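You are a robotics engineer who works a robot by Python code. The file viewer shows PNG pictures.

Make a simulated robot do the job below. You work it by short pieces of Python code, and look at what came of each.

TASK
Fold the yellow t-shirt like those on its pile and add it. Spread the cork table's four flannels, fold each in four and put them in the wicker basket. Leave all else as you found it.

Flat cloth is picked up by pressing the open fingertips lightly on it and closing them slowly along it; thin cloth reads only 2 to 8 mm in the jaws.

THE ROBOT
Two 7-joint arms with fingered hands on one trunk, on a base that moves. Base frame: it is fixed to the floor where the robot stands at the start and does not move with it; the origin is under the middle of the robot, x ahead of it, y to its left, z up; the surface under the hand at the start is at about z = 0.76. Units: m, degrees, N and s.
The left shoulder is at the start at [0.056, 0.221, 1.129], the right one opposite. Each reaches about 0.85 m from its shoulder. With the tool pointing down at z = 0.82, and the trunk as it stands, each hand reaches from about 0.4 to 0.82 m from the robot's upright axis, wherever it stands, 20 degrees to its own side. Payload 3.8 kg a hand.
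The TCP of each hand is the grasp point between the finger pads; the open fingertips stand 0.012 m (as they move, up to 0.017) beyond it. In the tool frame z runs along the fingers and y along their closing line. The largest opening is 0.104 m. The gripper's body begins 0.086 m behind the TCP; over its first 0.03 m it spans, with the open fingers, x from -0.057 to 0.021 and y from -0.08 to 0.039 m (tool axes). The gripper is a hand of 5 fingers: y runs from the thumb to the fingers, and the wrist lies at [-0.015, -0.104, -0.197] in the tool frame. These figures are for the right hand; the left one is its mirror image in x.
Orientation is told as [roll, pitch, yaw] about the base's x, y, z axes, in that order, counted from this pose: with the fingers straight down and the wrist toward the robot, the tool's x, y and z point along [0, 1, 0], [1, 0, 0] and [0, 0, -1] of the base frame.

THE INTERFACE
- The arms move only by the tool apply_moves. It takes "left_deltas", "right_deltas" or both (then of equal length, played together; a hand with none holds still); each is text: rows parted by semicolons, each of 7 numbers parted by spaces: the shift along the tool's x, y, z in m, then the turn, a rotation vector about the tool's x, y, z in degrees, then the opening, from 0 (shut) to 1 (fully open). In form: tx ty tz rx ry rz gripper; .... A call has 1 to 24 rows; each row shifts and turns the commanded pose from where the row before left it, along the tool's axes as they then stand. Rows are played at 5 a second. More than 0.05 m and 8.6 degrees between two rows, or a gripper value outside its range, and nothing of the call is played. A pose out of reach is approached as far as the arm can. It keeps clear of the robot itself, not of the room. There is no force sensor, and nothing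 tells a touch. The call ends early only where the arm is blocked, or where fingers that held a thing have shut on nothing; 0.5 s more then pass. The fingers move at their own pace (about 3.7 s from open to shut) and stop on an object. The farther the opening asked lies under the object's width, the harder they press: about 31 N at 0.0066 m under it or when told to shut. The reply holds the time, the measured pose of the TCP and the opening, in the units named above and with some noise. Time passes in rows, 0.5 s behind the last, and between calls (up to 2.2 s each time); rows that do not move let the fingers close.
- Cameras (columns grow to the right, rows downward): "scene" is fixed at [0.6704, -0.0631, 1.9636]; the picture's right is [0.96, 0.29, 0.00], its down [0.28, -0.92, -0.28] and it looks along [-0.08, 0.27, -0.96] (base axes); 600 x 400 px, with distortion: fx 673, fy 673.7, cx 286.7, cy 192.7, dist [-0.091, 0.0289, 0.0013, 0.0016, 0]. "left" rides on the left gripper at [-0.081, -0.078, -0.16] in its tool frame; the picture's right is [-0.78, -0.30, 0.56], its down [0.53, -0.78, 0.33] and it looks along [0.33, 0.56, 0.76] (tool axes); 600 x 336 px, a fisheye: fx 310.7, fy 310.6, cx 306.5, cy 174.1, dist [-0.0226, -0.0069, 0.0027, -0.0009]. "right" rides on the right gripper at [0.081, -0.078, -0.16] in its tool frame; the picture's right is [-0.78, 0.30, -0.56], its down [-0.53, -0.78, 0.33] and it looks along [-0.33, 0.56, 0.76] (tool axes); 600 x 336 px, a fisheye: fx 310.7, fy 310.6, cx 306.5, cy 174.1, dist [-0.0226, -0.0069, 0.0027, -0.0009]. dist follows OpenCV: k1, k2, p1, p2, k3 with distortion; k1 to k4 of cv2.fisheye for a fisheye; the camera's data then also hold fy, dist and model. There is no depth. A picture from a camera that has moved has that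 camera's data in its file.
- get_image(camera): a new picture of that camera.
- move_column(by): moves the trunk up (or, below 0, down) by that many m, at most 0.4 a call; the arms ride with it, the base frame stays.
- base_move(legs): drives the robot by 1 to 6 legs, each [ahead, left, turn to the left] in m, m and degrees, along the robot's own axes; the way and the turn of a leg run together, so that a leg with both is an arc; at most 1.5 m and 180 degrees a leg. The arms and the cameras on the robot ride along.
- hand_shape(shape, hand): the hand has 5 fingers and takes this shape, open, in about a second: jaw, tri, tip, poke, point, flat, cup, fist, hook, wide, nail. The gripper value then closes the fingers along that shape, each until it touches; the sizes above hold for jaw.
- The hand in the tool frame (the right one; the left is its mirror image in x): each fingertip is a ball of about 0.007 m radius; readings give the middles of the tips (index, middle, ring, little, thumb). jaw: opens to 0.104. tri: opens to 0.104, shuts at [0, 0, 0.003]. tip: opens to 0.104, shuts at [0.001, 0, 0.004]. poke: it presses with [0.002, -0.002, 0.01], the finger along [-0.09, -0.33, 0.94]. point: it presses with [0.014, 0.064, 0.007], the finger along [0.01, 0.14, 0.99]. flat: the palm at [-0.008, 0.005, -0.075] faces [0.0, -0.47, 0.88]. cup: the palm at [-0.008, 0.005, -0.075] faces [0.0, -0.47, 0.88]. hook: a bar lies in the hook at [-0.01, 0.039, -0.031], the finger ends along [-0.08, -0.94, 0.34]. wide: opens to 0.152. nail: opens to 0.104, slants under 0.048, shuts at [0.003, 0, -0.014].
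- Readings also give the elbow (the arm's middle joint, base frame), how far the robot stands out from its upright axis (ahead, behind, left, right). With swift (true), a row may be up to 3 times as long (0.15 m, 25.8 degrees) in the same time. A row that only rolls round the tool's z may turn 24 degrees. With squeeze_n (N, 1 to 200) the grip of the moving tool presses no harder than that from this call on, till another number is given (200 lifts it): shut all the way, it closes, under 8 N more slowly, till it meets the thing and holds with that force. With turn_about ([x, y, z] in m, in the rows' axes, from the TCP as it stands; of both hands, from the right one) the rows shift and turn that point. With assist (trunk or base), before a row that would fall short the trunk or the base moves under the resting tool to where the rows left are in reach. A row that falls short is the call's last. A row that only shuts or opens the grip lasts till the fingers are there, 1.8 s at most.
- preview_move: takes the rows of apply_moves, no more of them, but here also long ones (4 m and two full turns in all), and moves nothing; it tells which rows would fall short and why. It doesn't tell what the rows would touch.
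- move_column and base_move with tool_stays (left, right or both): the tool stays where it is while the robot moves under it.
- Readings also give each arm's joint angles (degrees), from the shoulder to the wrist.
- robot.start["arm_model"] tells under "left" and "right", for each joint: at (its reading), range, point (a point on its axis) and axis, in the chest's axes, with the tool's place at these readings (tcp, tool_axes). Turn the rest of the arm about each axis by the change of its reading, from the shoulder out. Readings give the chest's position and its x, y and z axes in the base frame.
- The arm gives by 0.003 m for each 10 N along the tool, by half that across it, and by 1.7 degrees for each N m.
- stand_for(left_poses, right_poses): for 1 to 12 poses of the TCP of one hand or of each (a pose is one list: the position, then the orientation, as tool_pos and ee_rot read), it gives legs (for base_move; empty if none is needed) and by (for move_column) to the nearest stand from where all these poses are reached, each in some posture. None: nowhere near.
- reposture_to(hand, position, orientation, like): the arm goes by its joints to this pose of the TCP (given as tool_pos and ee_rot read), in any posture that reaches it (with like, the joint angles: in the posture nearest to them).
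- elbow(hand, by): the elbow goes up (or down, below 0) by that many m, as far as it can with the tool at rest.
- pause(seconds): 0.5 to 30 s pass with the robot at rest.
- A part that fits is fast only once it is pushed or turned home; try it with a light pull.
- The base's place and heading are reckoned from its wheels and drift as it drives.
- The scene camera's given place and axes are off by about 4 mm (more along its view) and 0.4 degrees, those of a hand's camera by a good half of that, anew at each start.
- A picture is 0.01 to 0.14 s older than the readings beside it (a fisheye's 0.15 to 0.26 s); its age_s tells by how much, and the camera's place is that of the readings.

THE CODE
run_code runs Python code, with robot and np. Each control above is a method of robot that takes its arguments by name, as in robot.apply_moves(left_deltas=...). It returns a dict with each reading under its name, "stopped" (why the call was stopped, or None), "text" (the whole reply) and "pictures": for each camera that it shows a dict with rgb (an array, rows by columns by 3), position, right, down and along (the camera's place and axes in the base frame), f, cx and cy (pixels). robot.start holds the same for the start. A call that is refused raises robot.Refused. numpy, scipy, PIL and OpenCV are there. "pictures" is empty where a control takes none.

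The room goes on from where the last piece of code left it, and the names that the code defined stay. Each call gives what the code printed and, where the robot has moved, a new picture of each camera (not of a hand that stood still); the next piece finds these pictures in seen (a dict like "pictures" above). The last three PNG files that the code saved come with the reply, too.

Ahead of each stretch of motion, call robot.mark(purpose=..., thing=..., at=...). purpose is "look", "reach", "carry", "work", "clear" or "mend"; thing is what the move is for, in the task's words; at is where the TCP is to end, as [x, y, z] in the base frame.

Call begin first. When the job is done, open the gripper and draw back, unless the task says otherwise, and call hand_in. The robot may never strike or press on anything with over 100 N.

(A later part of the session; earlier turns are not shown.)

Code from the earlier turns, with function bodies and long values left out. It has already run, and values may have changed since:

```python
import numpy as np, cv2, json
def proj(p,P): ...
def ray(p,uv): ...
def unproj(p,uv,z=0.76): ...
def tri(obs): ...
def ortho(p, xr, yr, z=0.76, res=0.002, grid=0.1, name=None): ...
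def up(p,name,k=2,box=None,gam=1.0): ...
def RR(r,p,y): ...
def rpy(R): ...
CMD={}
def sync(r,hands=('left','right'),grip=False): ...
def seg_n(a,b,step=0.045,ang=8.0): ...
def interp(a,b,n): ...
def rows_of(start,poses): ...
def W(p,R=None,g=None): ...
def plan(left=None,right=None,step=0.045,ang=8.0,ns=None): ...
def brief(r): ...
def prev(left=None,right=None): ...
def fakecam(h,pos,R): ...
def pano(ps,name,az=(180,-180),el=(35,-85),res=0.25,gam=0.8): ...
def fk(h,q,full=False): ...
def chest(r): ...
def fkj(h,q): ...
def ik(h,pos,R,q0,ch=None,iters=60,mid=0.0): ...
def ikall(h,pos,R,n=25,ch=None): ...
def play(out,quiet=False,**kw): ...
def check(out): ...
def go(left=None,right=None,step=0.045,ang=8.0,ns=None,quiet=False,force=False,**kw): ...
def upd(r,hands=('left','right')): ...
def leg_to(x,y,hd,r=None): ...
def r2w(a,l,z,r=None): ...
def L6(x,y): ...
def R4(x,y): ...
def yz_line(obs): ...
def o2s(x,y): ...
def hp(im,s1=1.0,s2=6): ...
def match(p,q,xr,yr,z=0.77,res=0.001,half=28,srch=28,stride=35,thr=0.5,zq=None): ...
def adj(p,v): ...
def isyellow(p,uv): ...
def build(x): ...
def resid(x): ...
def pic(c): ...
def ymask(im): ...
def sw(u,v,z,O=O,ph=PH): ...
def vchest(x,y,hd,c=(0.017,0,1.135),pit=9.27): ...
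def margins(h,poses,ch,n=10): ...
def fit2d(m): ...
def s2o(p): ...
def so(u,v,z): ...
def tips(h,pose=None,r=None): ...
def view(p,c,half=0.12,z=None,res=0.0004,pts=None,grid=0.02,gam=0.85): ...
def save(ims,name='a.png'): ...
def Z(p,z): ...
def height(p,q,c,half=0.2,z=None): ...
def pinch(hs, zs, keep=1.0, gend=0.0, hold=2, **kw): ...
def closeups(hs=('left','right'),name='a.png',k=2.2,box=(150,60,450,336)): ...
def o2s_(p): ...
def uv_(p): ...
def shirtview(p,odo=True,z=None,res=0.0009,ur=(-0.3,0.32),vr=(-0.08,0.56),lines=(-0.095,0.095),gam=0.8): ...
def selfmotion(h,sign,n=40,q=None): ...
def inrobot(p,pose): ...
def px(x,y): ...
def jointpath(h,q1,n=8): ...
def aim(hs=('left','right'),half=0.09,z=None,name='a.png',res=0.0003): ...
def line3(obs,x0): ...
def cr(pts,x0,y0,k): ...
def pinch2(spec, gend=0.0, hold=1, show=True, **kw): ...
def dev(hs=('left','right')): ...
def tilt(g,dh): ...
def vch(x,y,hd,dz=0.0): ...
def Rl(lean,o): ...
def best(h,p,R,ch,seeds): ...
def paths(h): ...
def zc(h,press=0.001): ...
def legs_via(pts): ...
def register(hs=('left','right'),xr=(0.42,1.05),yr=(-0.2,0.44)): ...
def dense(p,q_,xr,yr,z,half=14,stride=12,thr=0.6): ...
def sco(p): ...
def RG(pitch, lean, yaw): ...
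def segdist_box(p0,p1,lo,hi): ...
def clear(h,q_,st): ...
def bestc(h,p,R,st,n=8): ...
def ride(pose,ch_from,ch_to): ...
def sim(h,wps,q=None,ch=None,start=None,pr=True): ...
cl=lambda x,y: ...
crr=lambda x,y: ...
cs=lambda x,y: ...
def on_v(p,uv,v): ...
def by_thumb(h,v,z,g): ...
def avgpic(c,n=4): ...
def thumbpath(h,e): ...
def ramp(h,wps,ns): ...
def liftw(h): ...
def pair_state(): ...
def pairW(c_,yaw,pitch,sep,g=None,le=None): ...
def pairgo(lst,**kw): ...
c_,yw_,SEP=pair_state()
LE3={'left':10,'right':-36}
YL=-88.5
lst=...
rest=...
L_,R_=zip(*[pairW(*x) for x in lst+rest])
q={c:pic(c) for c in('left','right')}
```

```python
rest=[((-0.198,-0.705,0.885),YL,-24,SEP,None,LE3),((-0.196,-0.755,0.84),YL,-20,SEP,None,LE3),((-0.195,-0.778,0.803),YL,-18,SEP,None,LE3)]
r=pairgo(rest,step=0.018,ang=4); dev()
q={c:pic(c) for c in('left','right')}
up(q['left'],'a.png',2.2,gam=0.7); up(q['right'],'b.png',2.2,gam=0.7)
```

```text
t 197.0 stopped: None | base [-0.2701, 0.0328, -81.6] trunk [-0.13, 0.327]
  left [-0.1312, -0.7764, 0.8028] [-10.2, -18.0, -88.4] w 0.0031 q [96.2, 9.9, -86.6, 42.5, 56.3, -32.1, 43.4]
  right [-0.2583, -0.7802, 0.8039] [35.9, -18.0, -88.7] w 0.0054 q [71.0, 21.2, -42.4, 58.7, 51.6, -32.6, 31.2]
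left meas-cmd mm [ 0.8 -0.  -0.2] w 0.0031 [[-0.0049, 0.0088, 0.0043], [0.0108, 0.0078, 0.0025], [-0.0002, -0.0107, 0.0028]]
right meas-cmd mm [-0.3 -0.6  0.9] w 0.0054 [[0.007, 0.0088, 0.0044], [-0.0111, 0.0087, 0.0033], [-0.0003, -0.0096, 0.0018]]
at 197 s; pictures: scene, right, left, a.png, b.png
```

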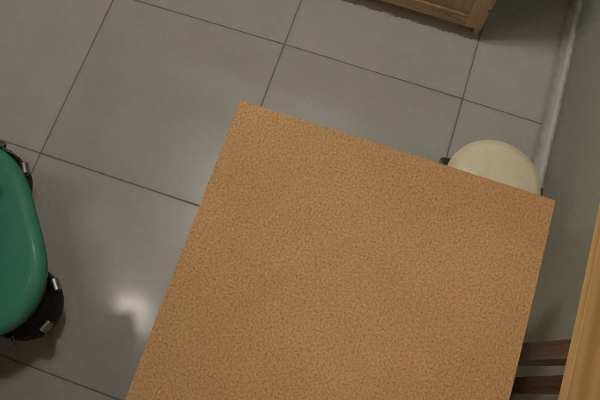

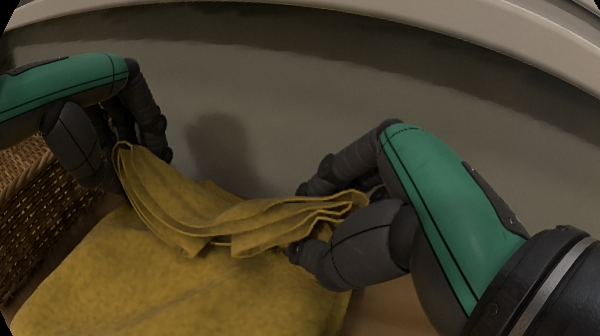

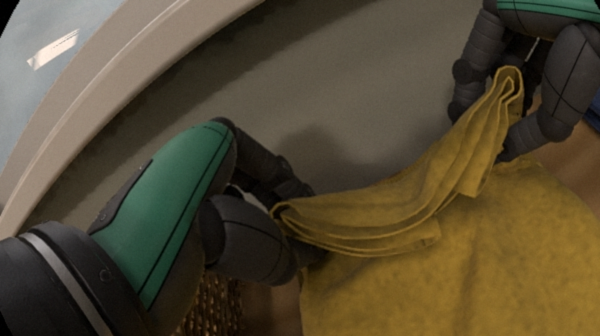

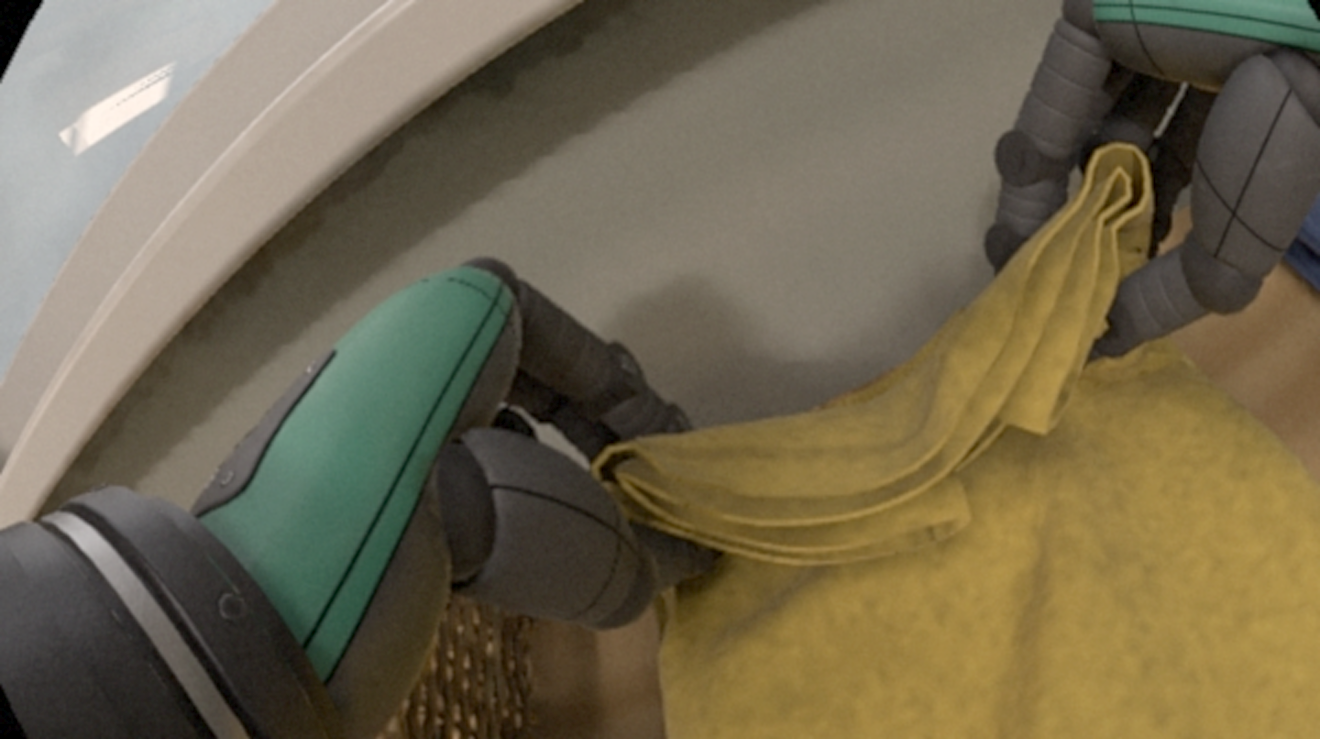

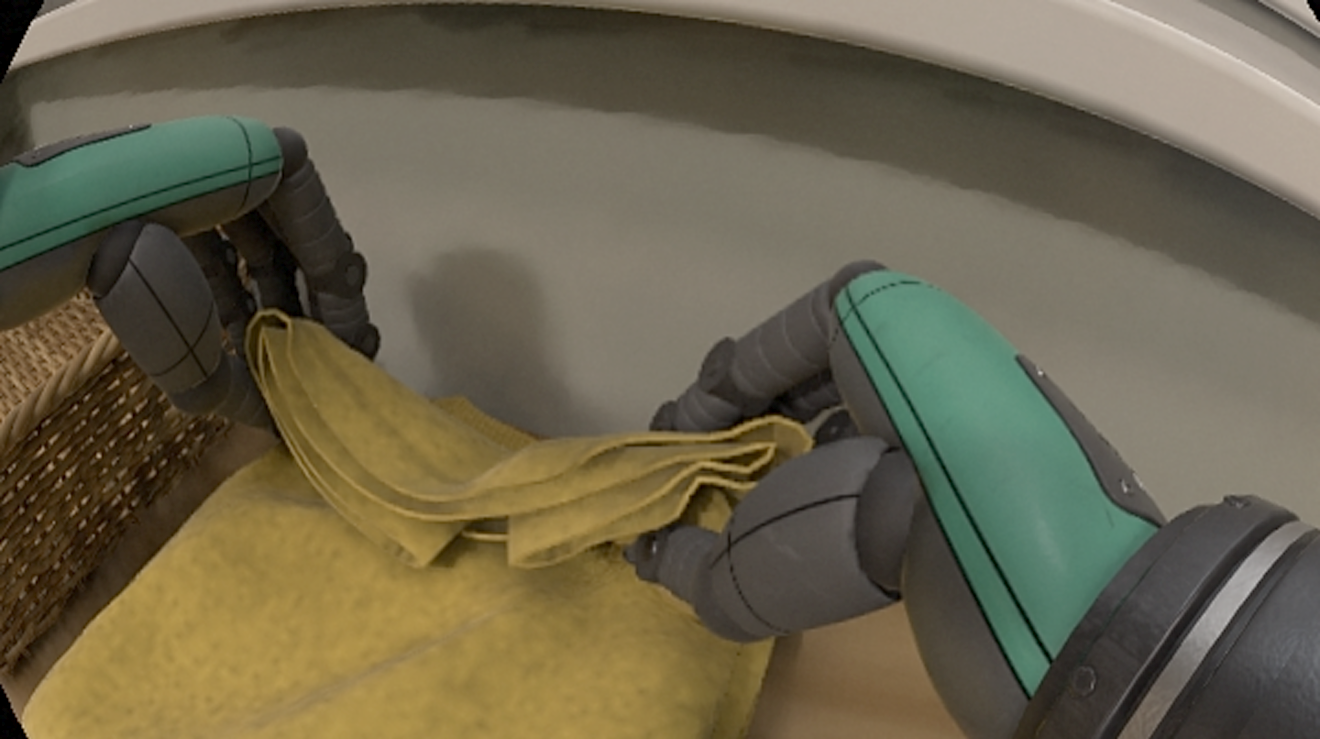

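```python
print(tri([(q['left'],(685/2.2,277/2.2)),(q['right'],(478/2.2,250/2.2))]))
def on_y(p,uv,y):
    d=ray(p,uv)[0]; return (p['position']+d*(y-p['position'][1])/d[1]).round(3)
print('sill lower edge',[on_y(q['left'],np.array(u)/2.2,-0.824) for u in((300,200),(580,0))],[on_y(q['right'],np.array(u)/2.2,-0.824) for u in((100,45),(450,2),(1100,112))])
print(q['left']['position'],q['right']['position'])
save([ortho(q[h],(-0.36,-0.02),(-0.9,-0.58),z=0.78,res=0.0006,grid=0.05) for h in('left','right')])
```

```text
(array([-0.15866028, -0.84487209,  0.82995927]), [array([-2.5, -4.3]), array([-0.9,  4.3])])
sill lower edge [array([-0.084, -0.824,  0.925]), array([-0.179, -0.824,  0.924])] [array([ 0.071, -0.824,  0.929]), array([-0.166, -0.824,  0.929]), array([-0.345, -0.824,  0.929])]
[-0.18821246 -0.64892054  0.9409919 ] [-0.28872308 -0.65230297  0.94785805]
at 197 s; pictures: a.png
```

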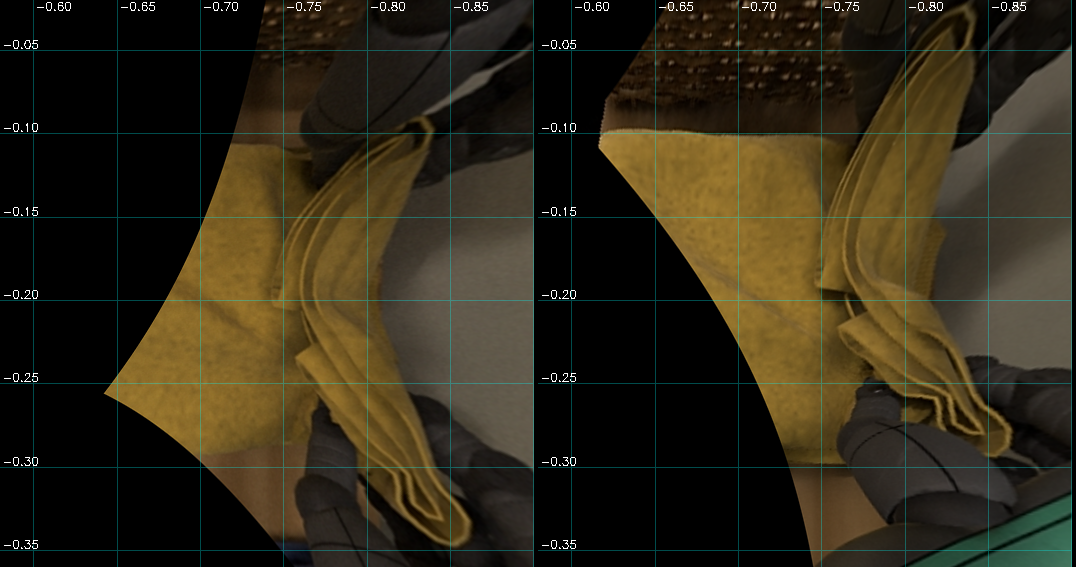

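```python
robot.mark(purpose="clear",thing="yellow t-shirt",at=[-0.195,-0.62,0.95])
def thumbW(h,y,z,pitch,g,dx=0):
    R=RG(pitch,LE3[h],YL); x=(-0.133+dx if h=='left' else -0.257-dx)
    return W(np.array([x,y,z])-R@np.array([0,-(0.0075+0.052*g),0.003]),R,g)
def seq(h): return [thumbW(h,-0.770,0.795,-38,0.40),thumbW(h,-0.785,0.792,-45,0.40),thumbW(h,-0.802,0.790,-45,0.38)]
out={h:ramp(h,seq(h),[6,2,3]) for h in('left','right')}
for h in out: print(h,tips(h,out[h][-1]).round(3)[:,1], (out[h][-1][0]+out[h][-1][1]@np.array([-0.028 if h=='right' else 0.028,0.028,0.0])).round(3))
print(check(out)); r=play(out); dev()
q={c:pic(c) for c in('left','right')}
up(q['left'],'a.png',2.2,gam=0.6); up(q['right'],'b.png',2.2,gam=0.6)
```

```text
left [-0.828 -0.827 -0.823 -0.817 -0.814] [-0.104 -0.842  0.828]
right [-0.825 -0.832 -0.836 -0.835 -0.814] [-0.28  -0.852  0.819]
True
t 199.7 stopped: None | base [-0.2701, 0.0328, -81.6] trunk [-0.13, 0.327]
  left [-0.1319, -0.8197, 0.8106] [-9.8, -44.9, -88.7] w 0.0408 q [81.3, 4.3, -63.1, 35.6, -29.0, -12.5, 93.7]
  right [-0.2587, -0.8196, 0.8108] [36.5, -44.9, -88.8] w 0.0394 q [76.1, 21.4, -63.3, 46.0, 52.7, 7.5, 32.3]
left meas-cmd mm [ 0.1 -0.5 -0.8] w 0.0408 [[-0.0053, 0.0258, 0.0037], [0.011, 0.0273, 0.0039], [0.0001, -0.0281, 0.0032]]
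right meas-cmd mm [-0.4 -0.  -0.2] w 0.0394 [[0.006, 0.0271, 0.0041], [-0.0113, 0.0267, 0.0042], [0.0, -0.0276, 0.0025]]
at 200 s; pictures: scene, right, left, a.png, b.png
```

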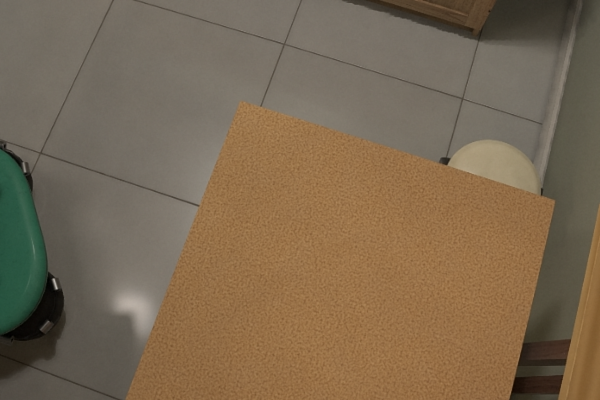

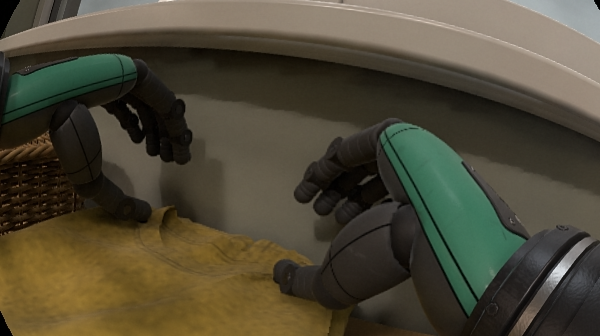

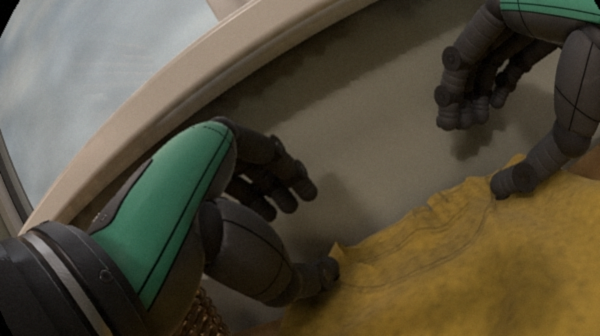

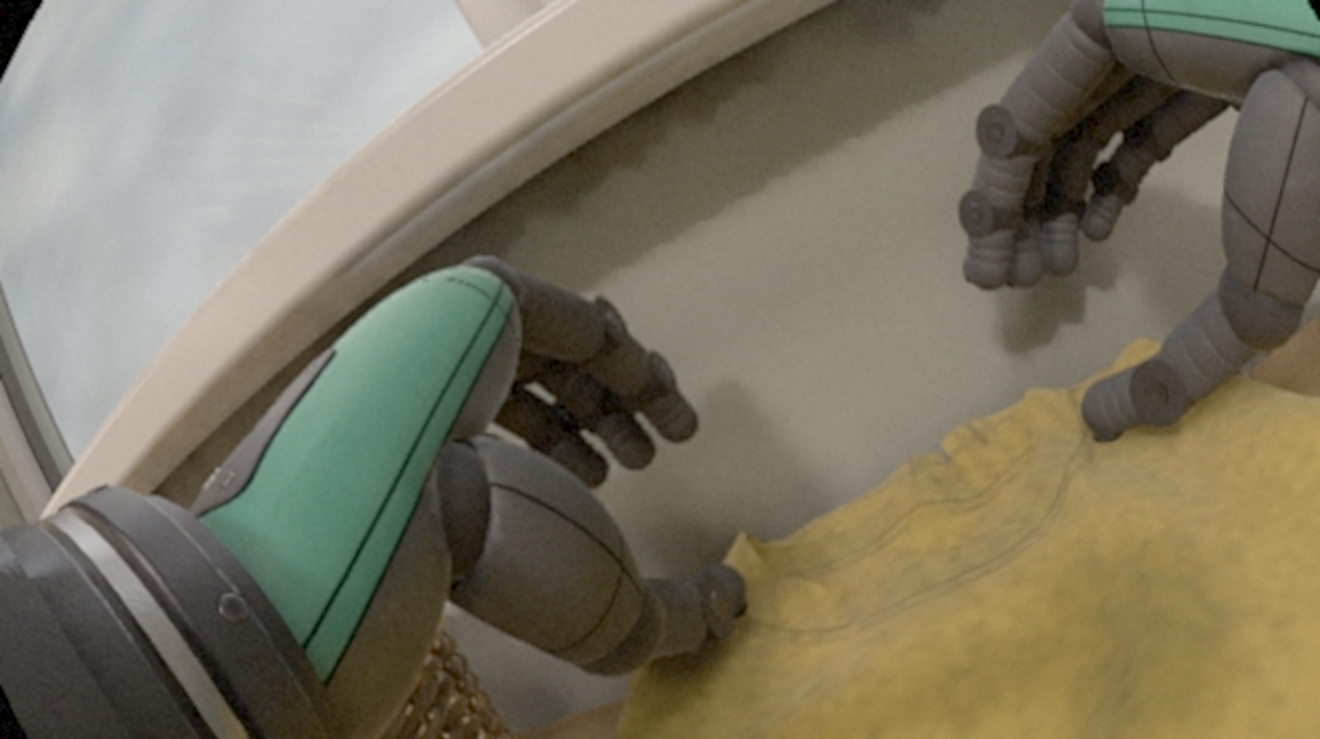

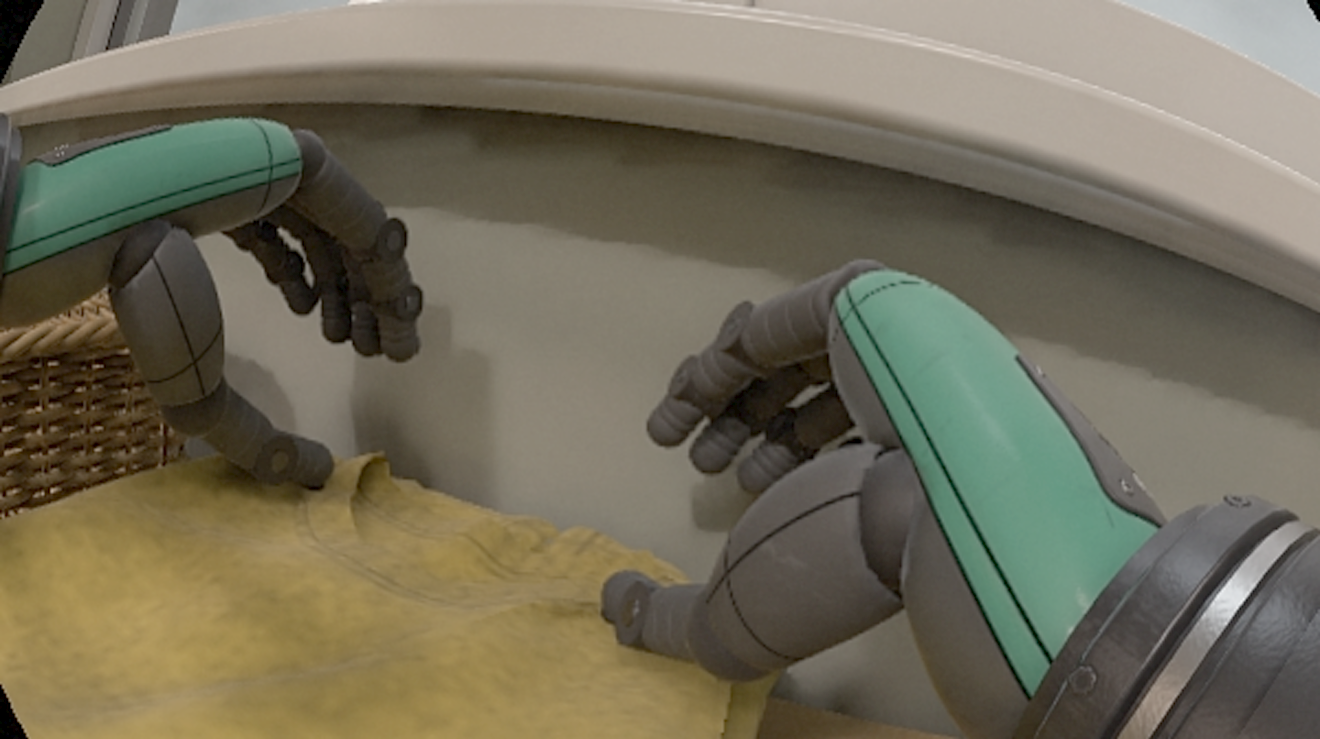

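```python
Lw=[W(CMD['left'][0]+[0,0.025,0.025]),W((-0.12,-0.68,0.91),RG(-30,5,YL)),W((-0.06,-0.55,0.99),(0,-12,-85))]
Rw=[W(CMD['right'][0]+[0,0.025,0.025]),W((-0.28,-0.68,0.91),RG(-30,-20,YL)),W((-0.31,-0.55,0.99),(0,-10,-92))]
r=go(left=Lw,right=Rw,step=[0.02,0.04,0.045])
q={c:avgpic(c,2) for c in('left','right')}; PILE=q
save([(255*(ortho(q[h],(-0.42,0.02),(-0.92,-0.5),z=0.778,res=0.0007,grid=0.05)/255.)**0.7).astype(np.uint8) for h in('left','right')])
up(q['right'],'b.png',3.5,box=(0,20,340,320),gam=0.7)
```

```text
t 202.8 stopped: None | base [-0.2701, 0.0328, -81.6] trunk [-0.13, 0.327]
  left [-0.0589, -0.5496, 0.9897] [0.0, -11.7, -85.0] w 0.0405 q [109.4, 48.0, -73.0, 111.0, 57.5, -81.8, 58.1]
  right [-0.3103, -0.5506, 0.9895] [-0.1, -10.0, -92.1] w 0.0391 q [80.9, 27.4, -39.5, 115.4, 29.2, -114.9, 53.5]
at 203 s; pictures: scene, right, left, a.png, b.png
```

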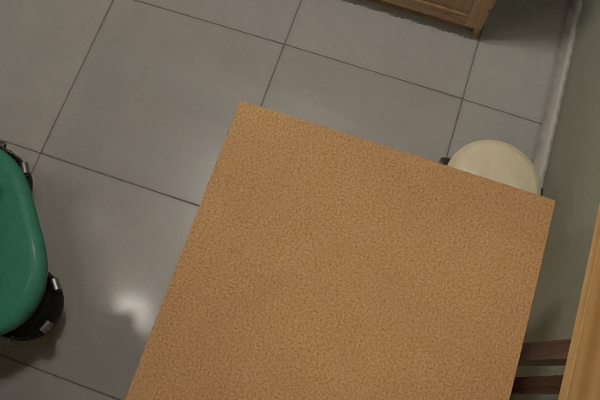

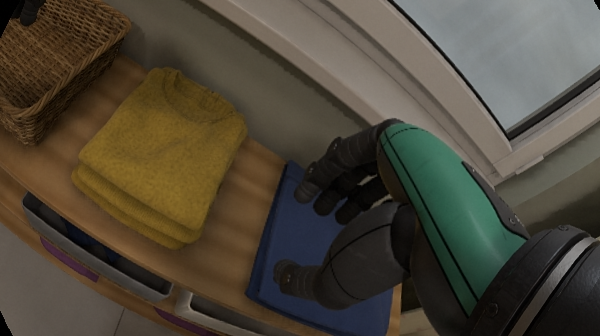

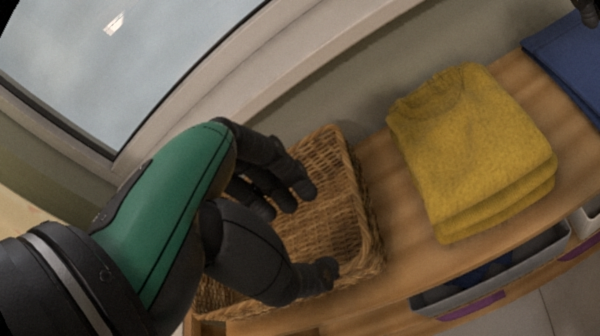

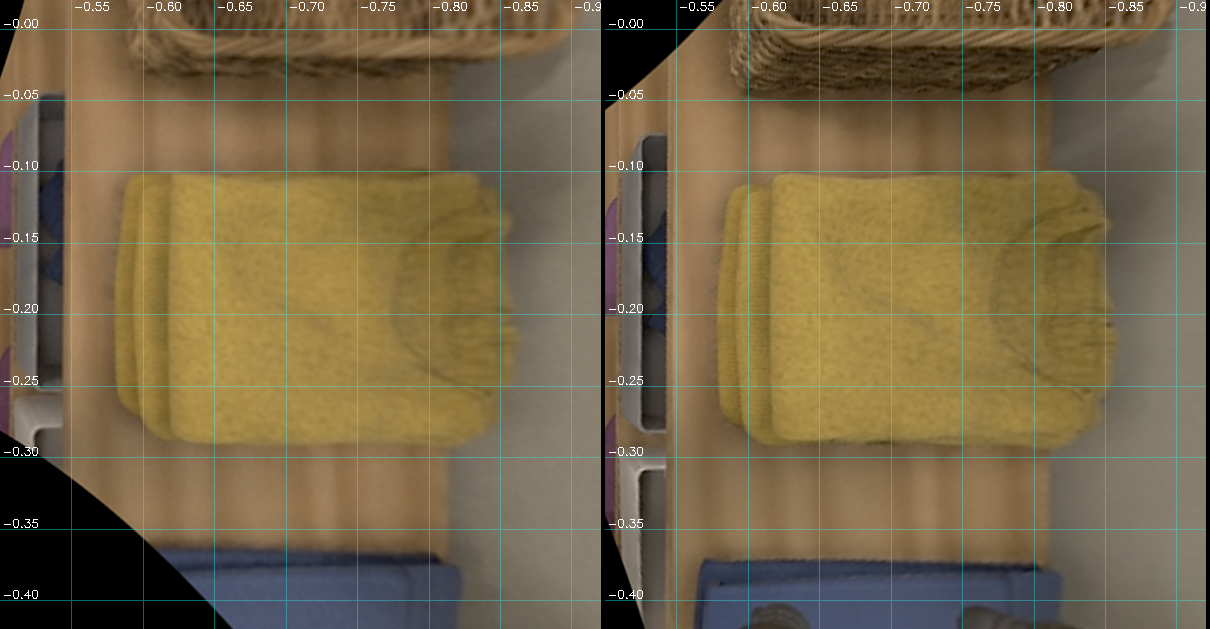

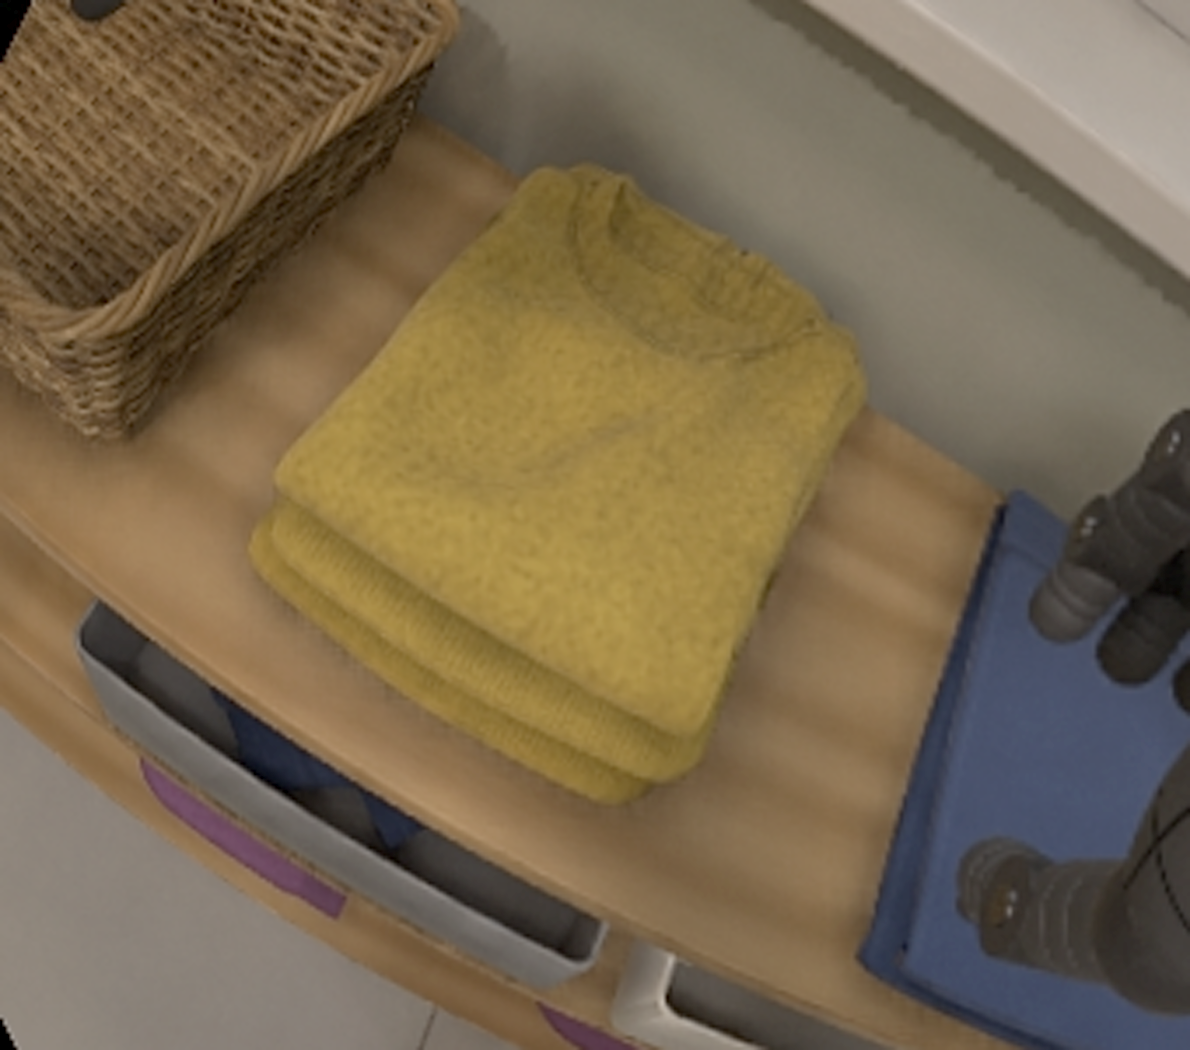

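```python
ps=pic('scene'); pl=pic('left'); pr_=pic('right')
up(ps,'s.png',k=2); up(pl,'l.png',k=2); up(pr_,'r.png',k=2)
```

```text
at 203 s; pictures: s.png, l.png, r.png
```

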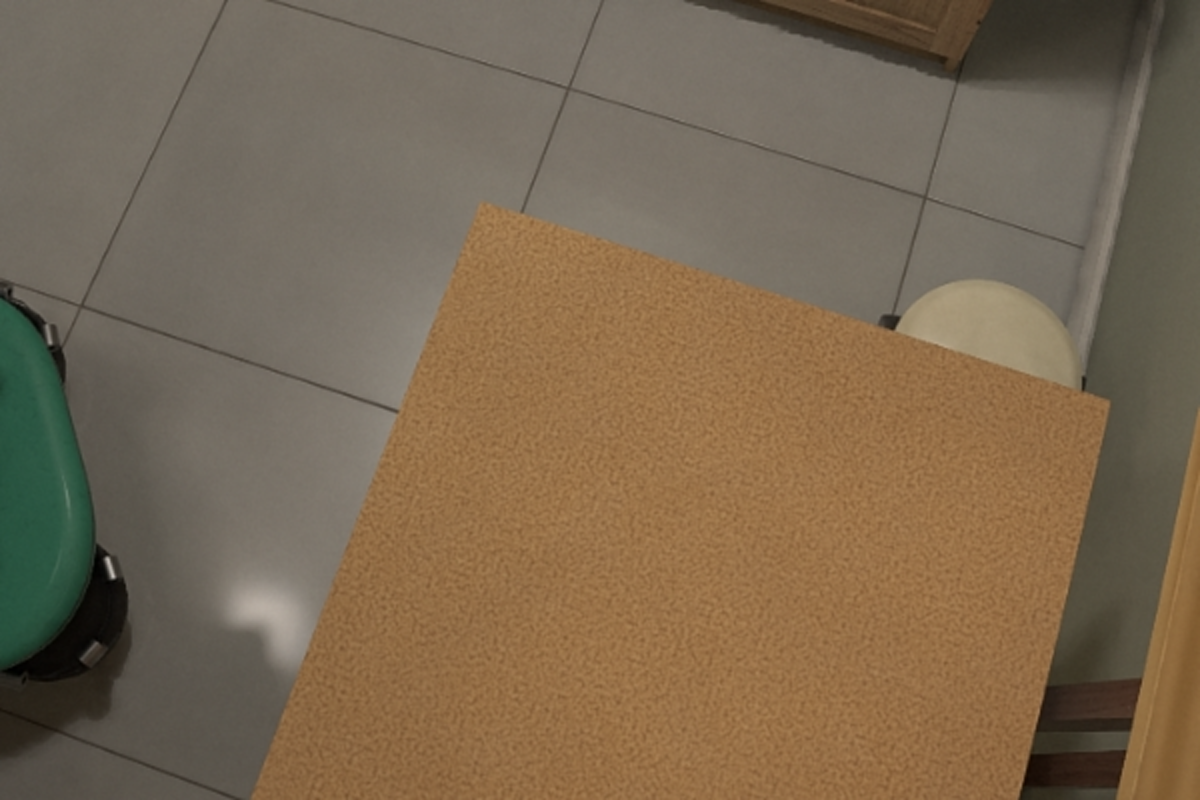

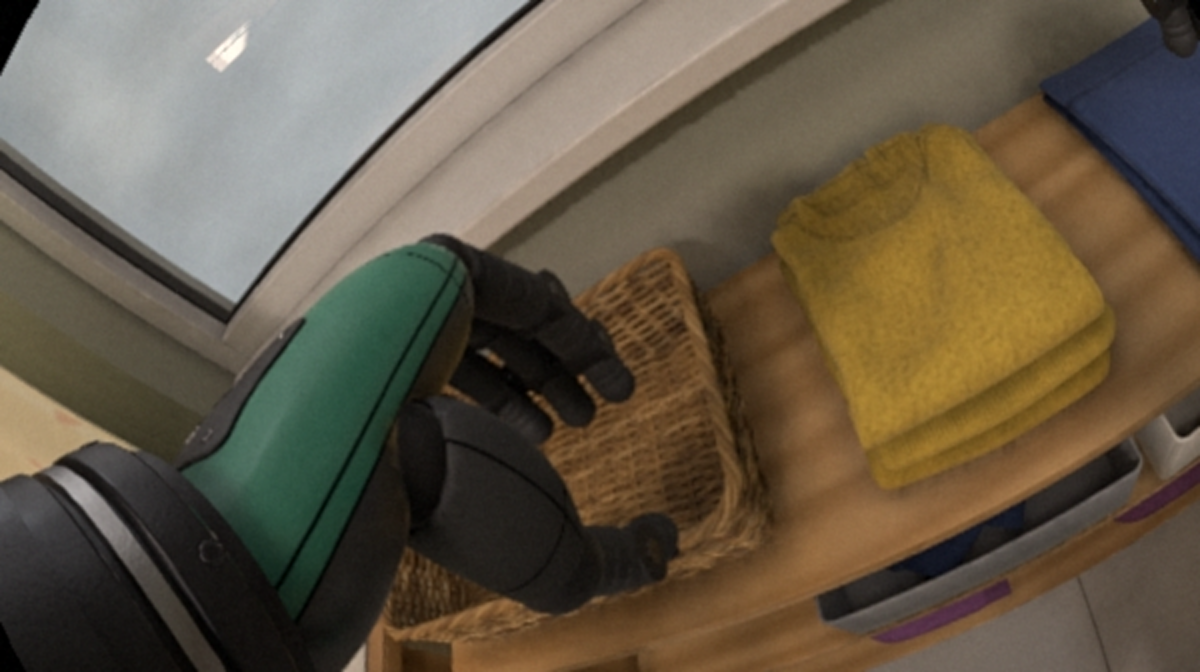

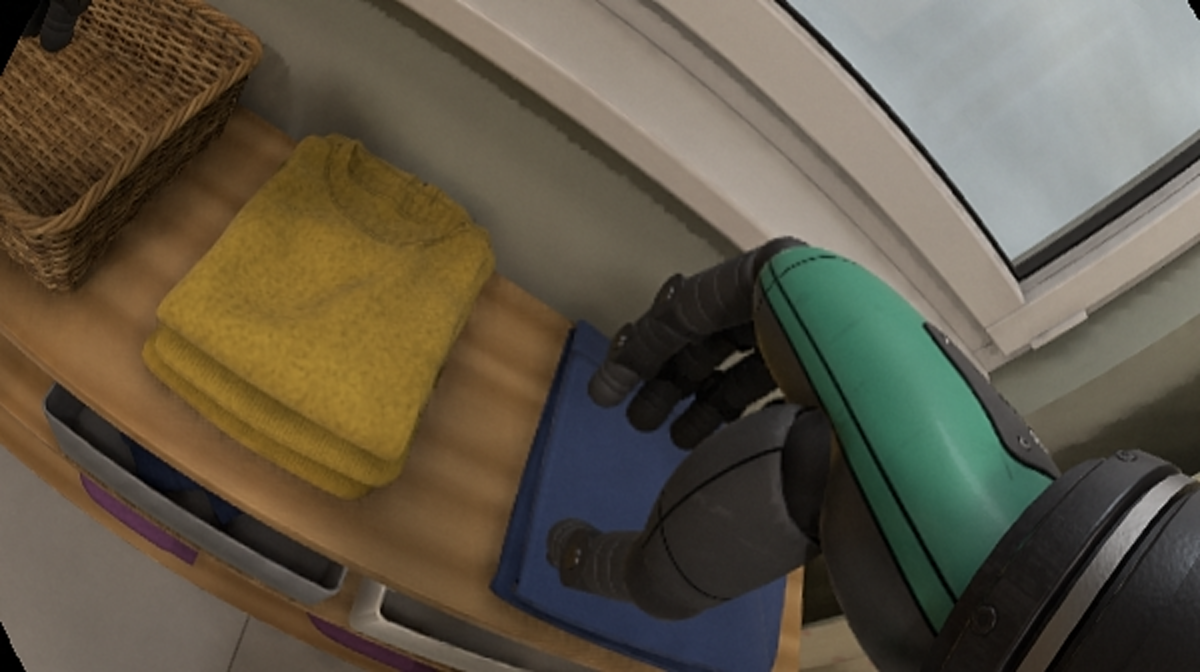

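```python
def walk(n,v,d=0):
    if isinstance(v,dict):
        if 'rgb' in v and 'position' in v: yield n,v
        elif d<3:
            for k in list(v): 
                yield from walk(n+'[%r]'%(k,),v[k],d+1)
    elif isinstance(v,(list,tuple)) and d<3 and len(v)<50:
        for i,x_ in enumerate(v): yield from walk(n+'[%d]'%i,x_,d+1)
ALLP=[]
for n_,v_ in list(globals().items()):
    if n_.startswith('_') or n_=='ALLP': continue
    for nm,p_ in walk(n_,v_):
        tgt=np.array([0.72,-0.35,0.77]); d_=tgt-np.array(p_['position']); ca=d_@np.array(p_['along'])/np.linalg.norm(d_)
        if ca>0.7 and p_['rgb'].shape[0]==336: ALLP.append((nm,p_)); print(nm,np.round(p_['position'],2),round(ca,2))
```

```text
s['pictures']['right'] [ 0.41 -0.06  1.11] 0.97
P0['right'] [ 0.41 -0.06  1.11] 0.97
IM['R0'][1] [ 0.41 -0.06  1.11] 0.97
C['R0'] [ 0.41 -0.06  1.11] 0.97
Q['right'] [ 0.65 -0.03  1.12] 0.79
Q2['right'] [0.49 0.   0.99] 0.88
Q3['right'] [0.5  0.   0.93] 0.84
Q4['right'] [0.52 0.   0.93] 0.83
q0['left'] [0.66 0.43 0.93] 0.77
q1['left'] [0.66 0.42 0.93] 0.74
obs[0][0] [0.75 0.77 0.78] 0.97
at 203 s; pictures: none, as the robot has not moved
```

```python
D_=dict(ALLP)
up(D_["C['R0']"],'a.png',k=2)
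ims=[ortho(D_[k],(0.38,1.08),(-0.72,-0.05),z=0.77,res=0.0012) for k in ("C['R0']","Q['right']")]
save(ims,'b.png')
```

```text
at 203 s; pictures: a.png, b.png
```

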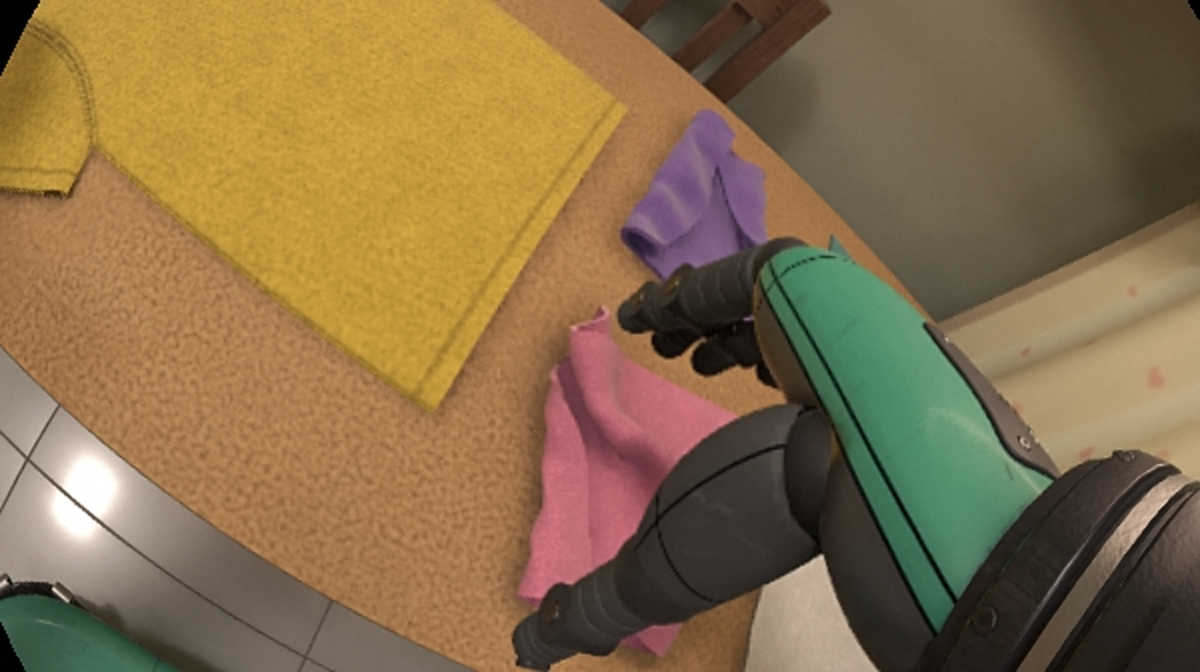

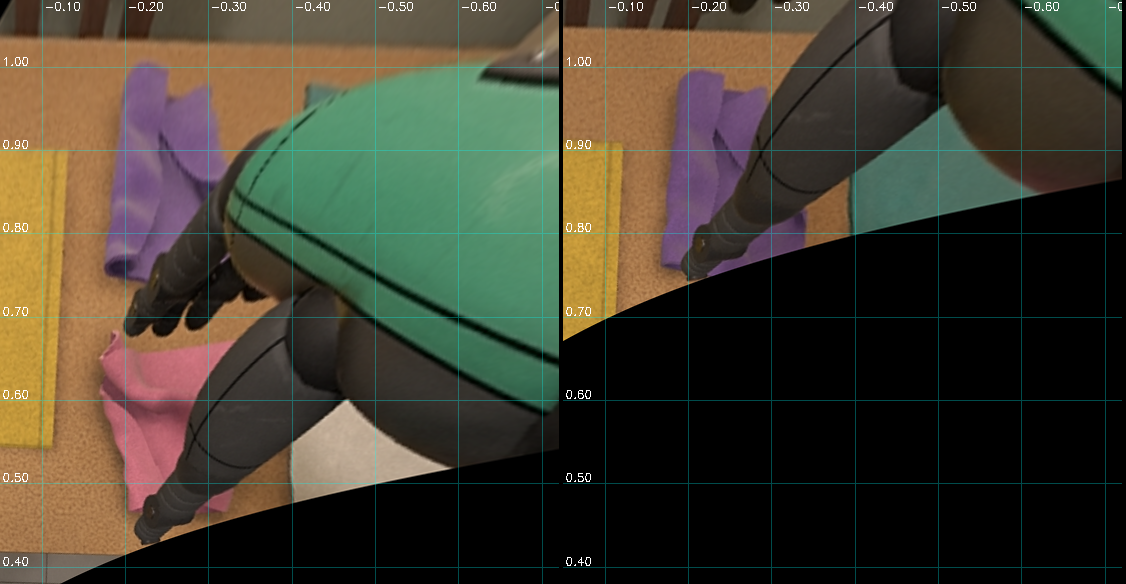

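```python
robot.mark(purpose='reach',thing='crumpled flannels',at=[0.72,-0.15,0.99])
L_=legs_via([(0.125,-0.15,-12)]); print(L_)
upd(robot.base_move(legs=L_))
F0={c_:pic(c_) for c_ in ('left','right','scene')}
save([ortho(F0[h_],(0.38,1.08),(-0.72,0.0),z=0.77,res=0.0011) for h_ in ('left','right')],'b.png')
up(F0['left'],'l.png'); up(F0['right'],'r.png')
```

```text
[[0.4296538498155857, 0.17334325929266223, 69.6]]
t 207.5 stopped: None | base [0.1214, -0.1542, -13.1] trunk [-0.13, 0.326]
  left [0.7401, -0.1715, 0.9899] [0.0, -11.7, -16.6] w 0.0405 q [109.3, 47.8, -73.0, 110.8, 57.4, -81.7, 58.1]
  right [0.6481, -0.4043, 0.9895] [-0.1, -10.0, -23.6] w 0.0391 q [81.0, 27.4, -39.6, 115.4, 29.3, -114.8, 53.5]
at 207 s; pictures: scene, right, left, b.png, l.png, r.png
```

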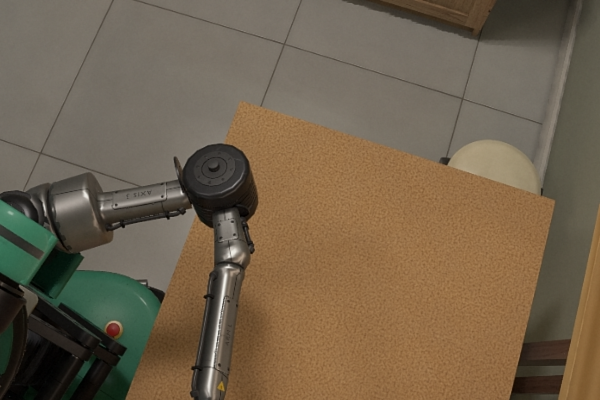

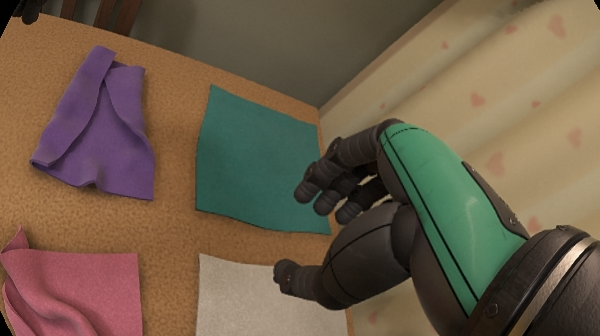

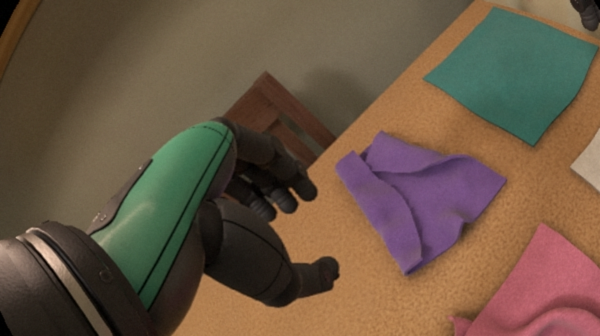

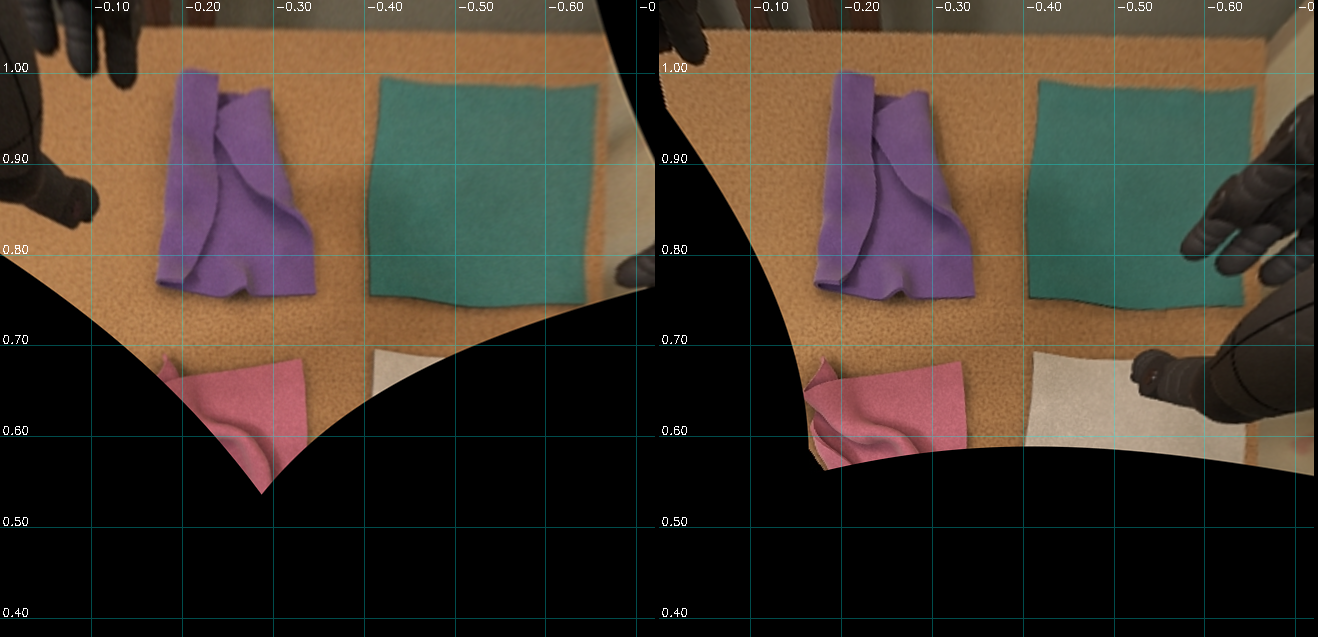

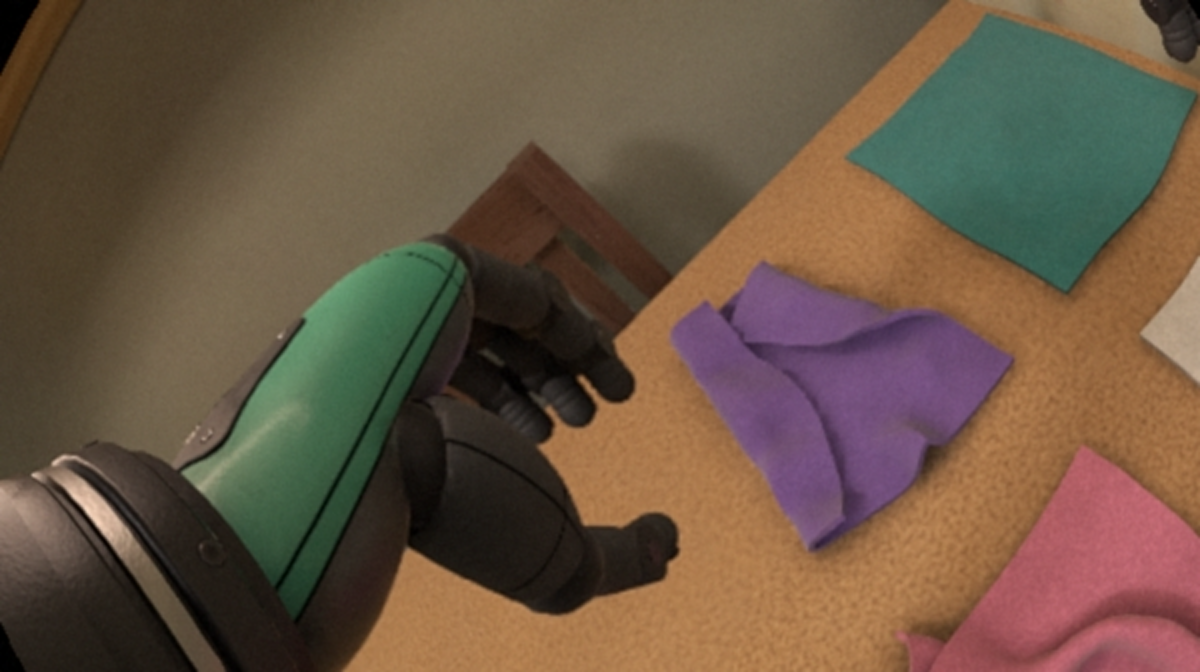

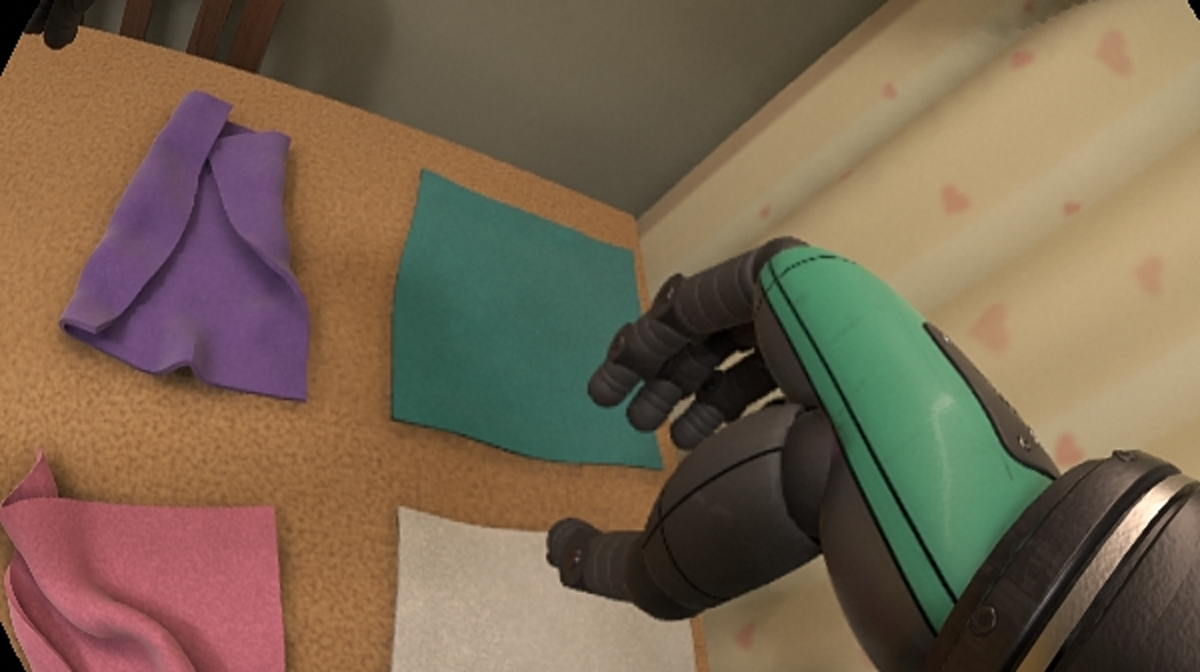

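```python
F1={h_:avgpic(h_) for h_ in ('left','right')}
def enh(im,lo=0.5,hi=99.8):
    a_=im.astype(float); l_,h_=np.percentile(a_,[lo,hi]); return np.clip((a_-l_)/(h_-l_)*255,0,255).astype(np.uint8)
up(enh(F1['right']['rgb'][30:215,20:175]),'r.png',k=5)
up(enh(F1['left']['rgb'][115:285,325:515]),'l.png',k=5)
save([enh(ortho(F1[h_],(0.72,1.04),(-0.38,-0.13),z=0.775,res=0.0004,grid=0.05)) for h_ in ('left','right')],'b.png')
```

```text
at 207 s; pictures: r.png, l.png, b.png
```

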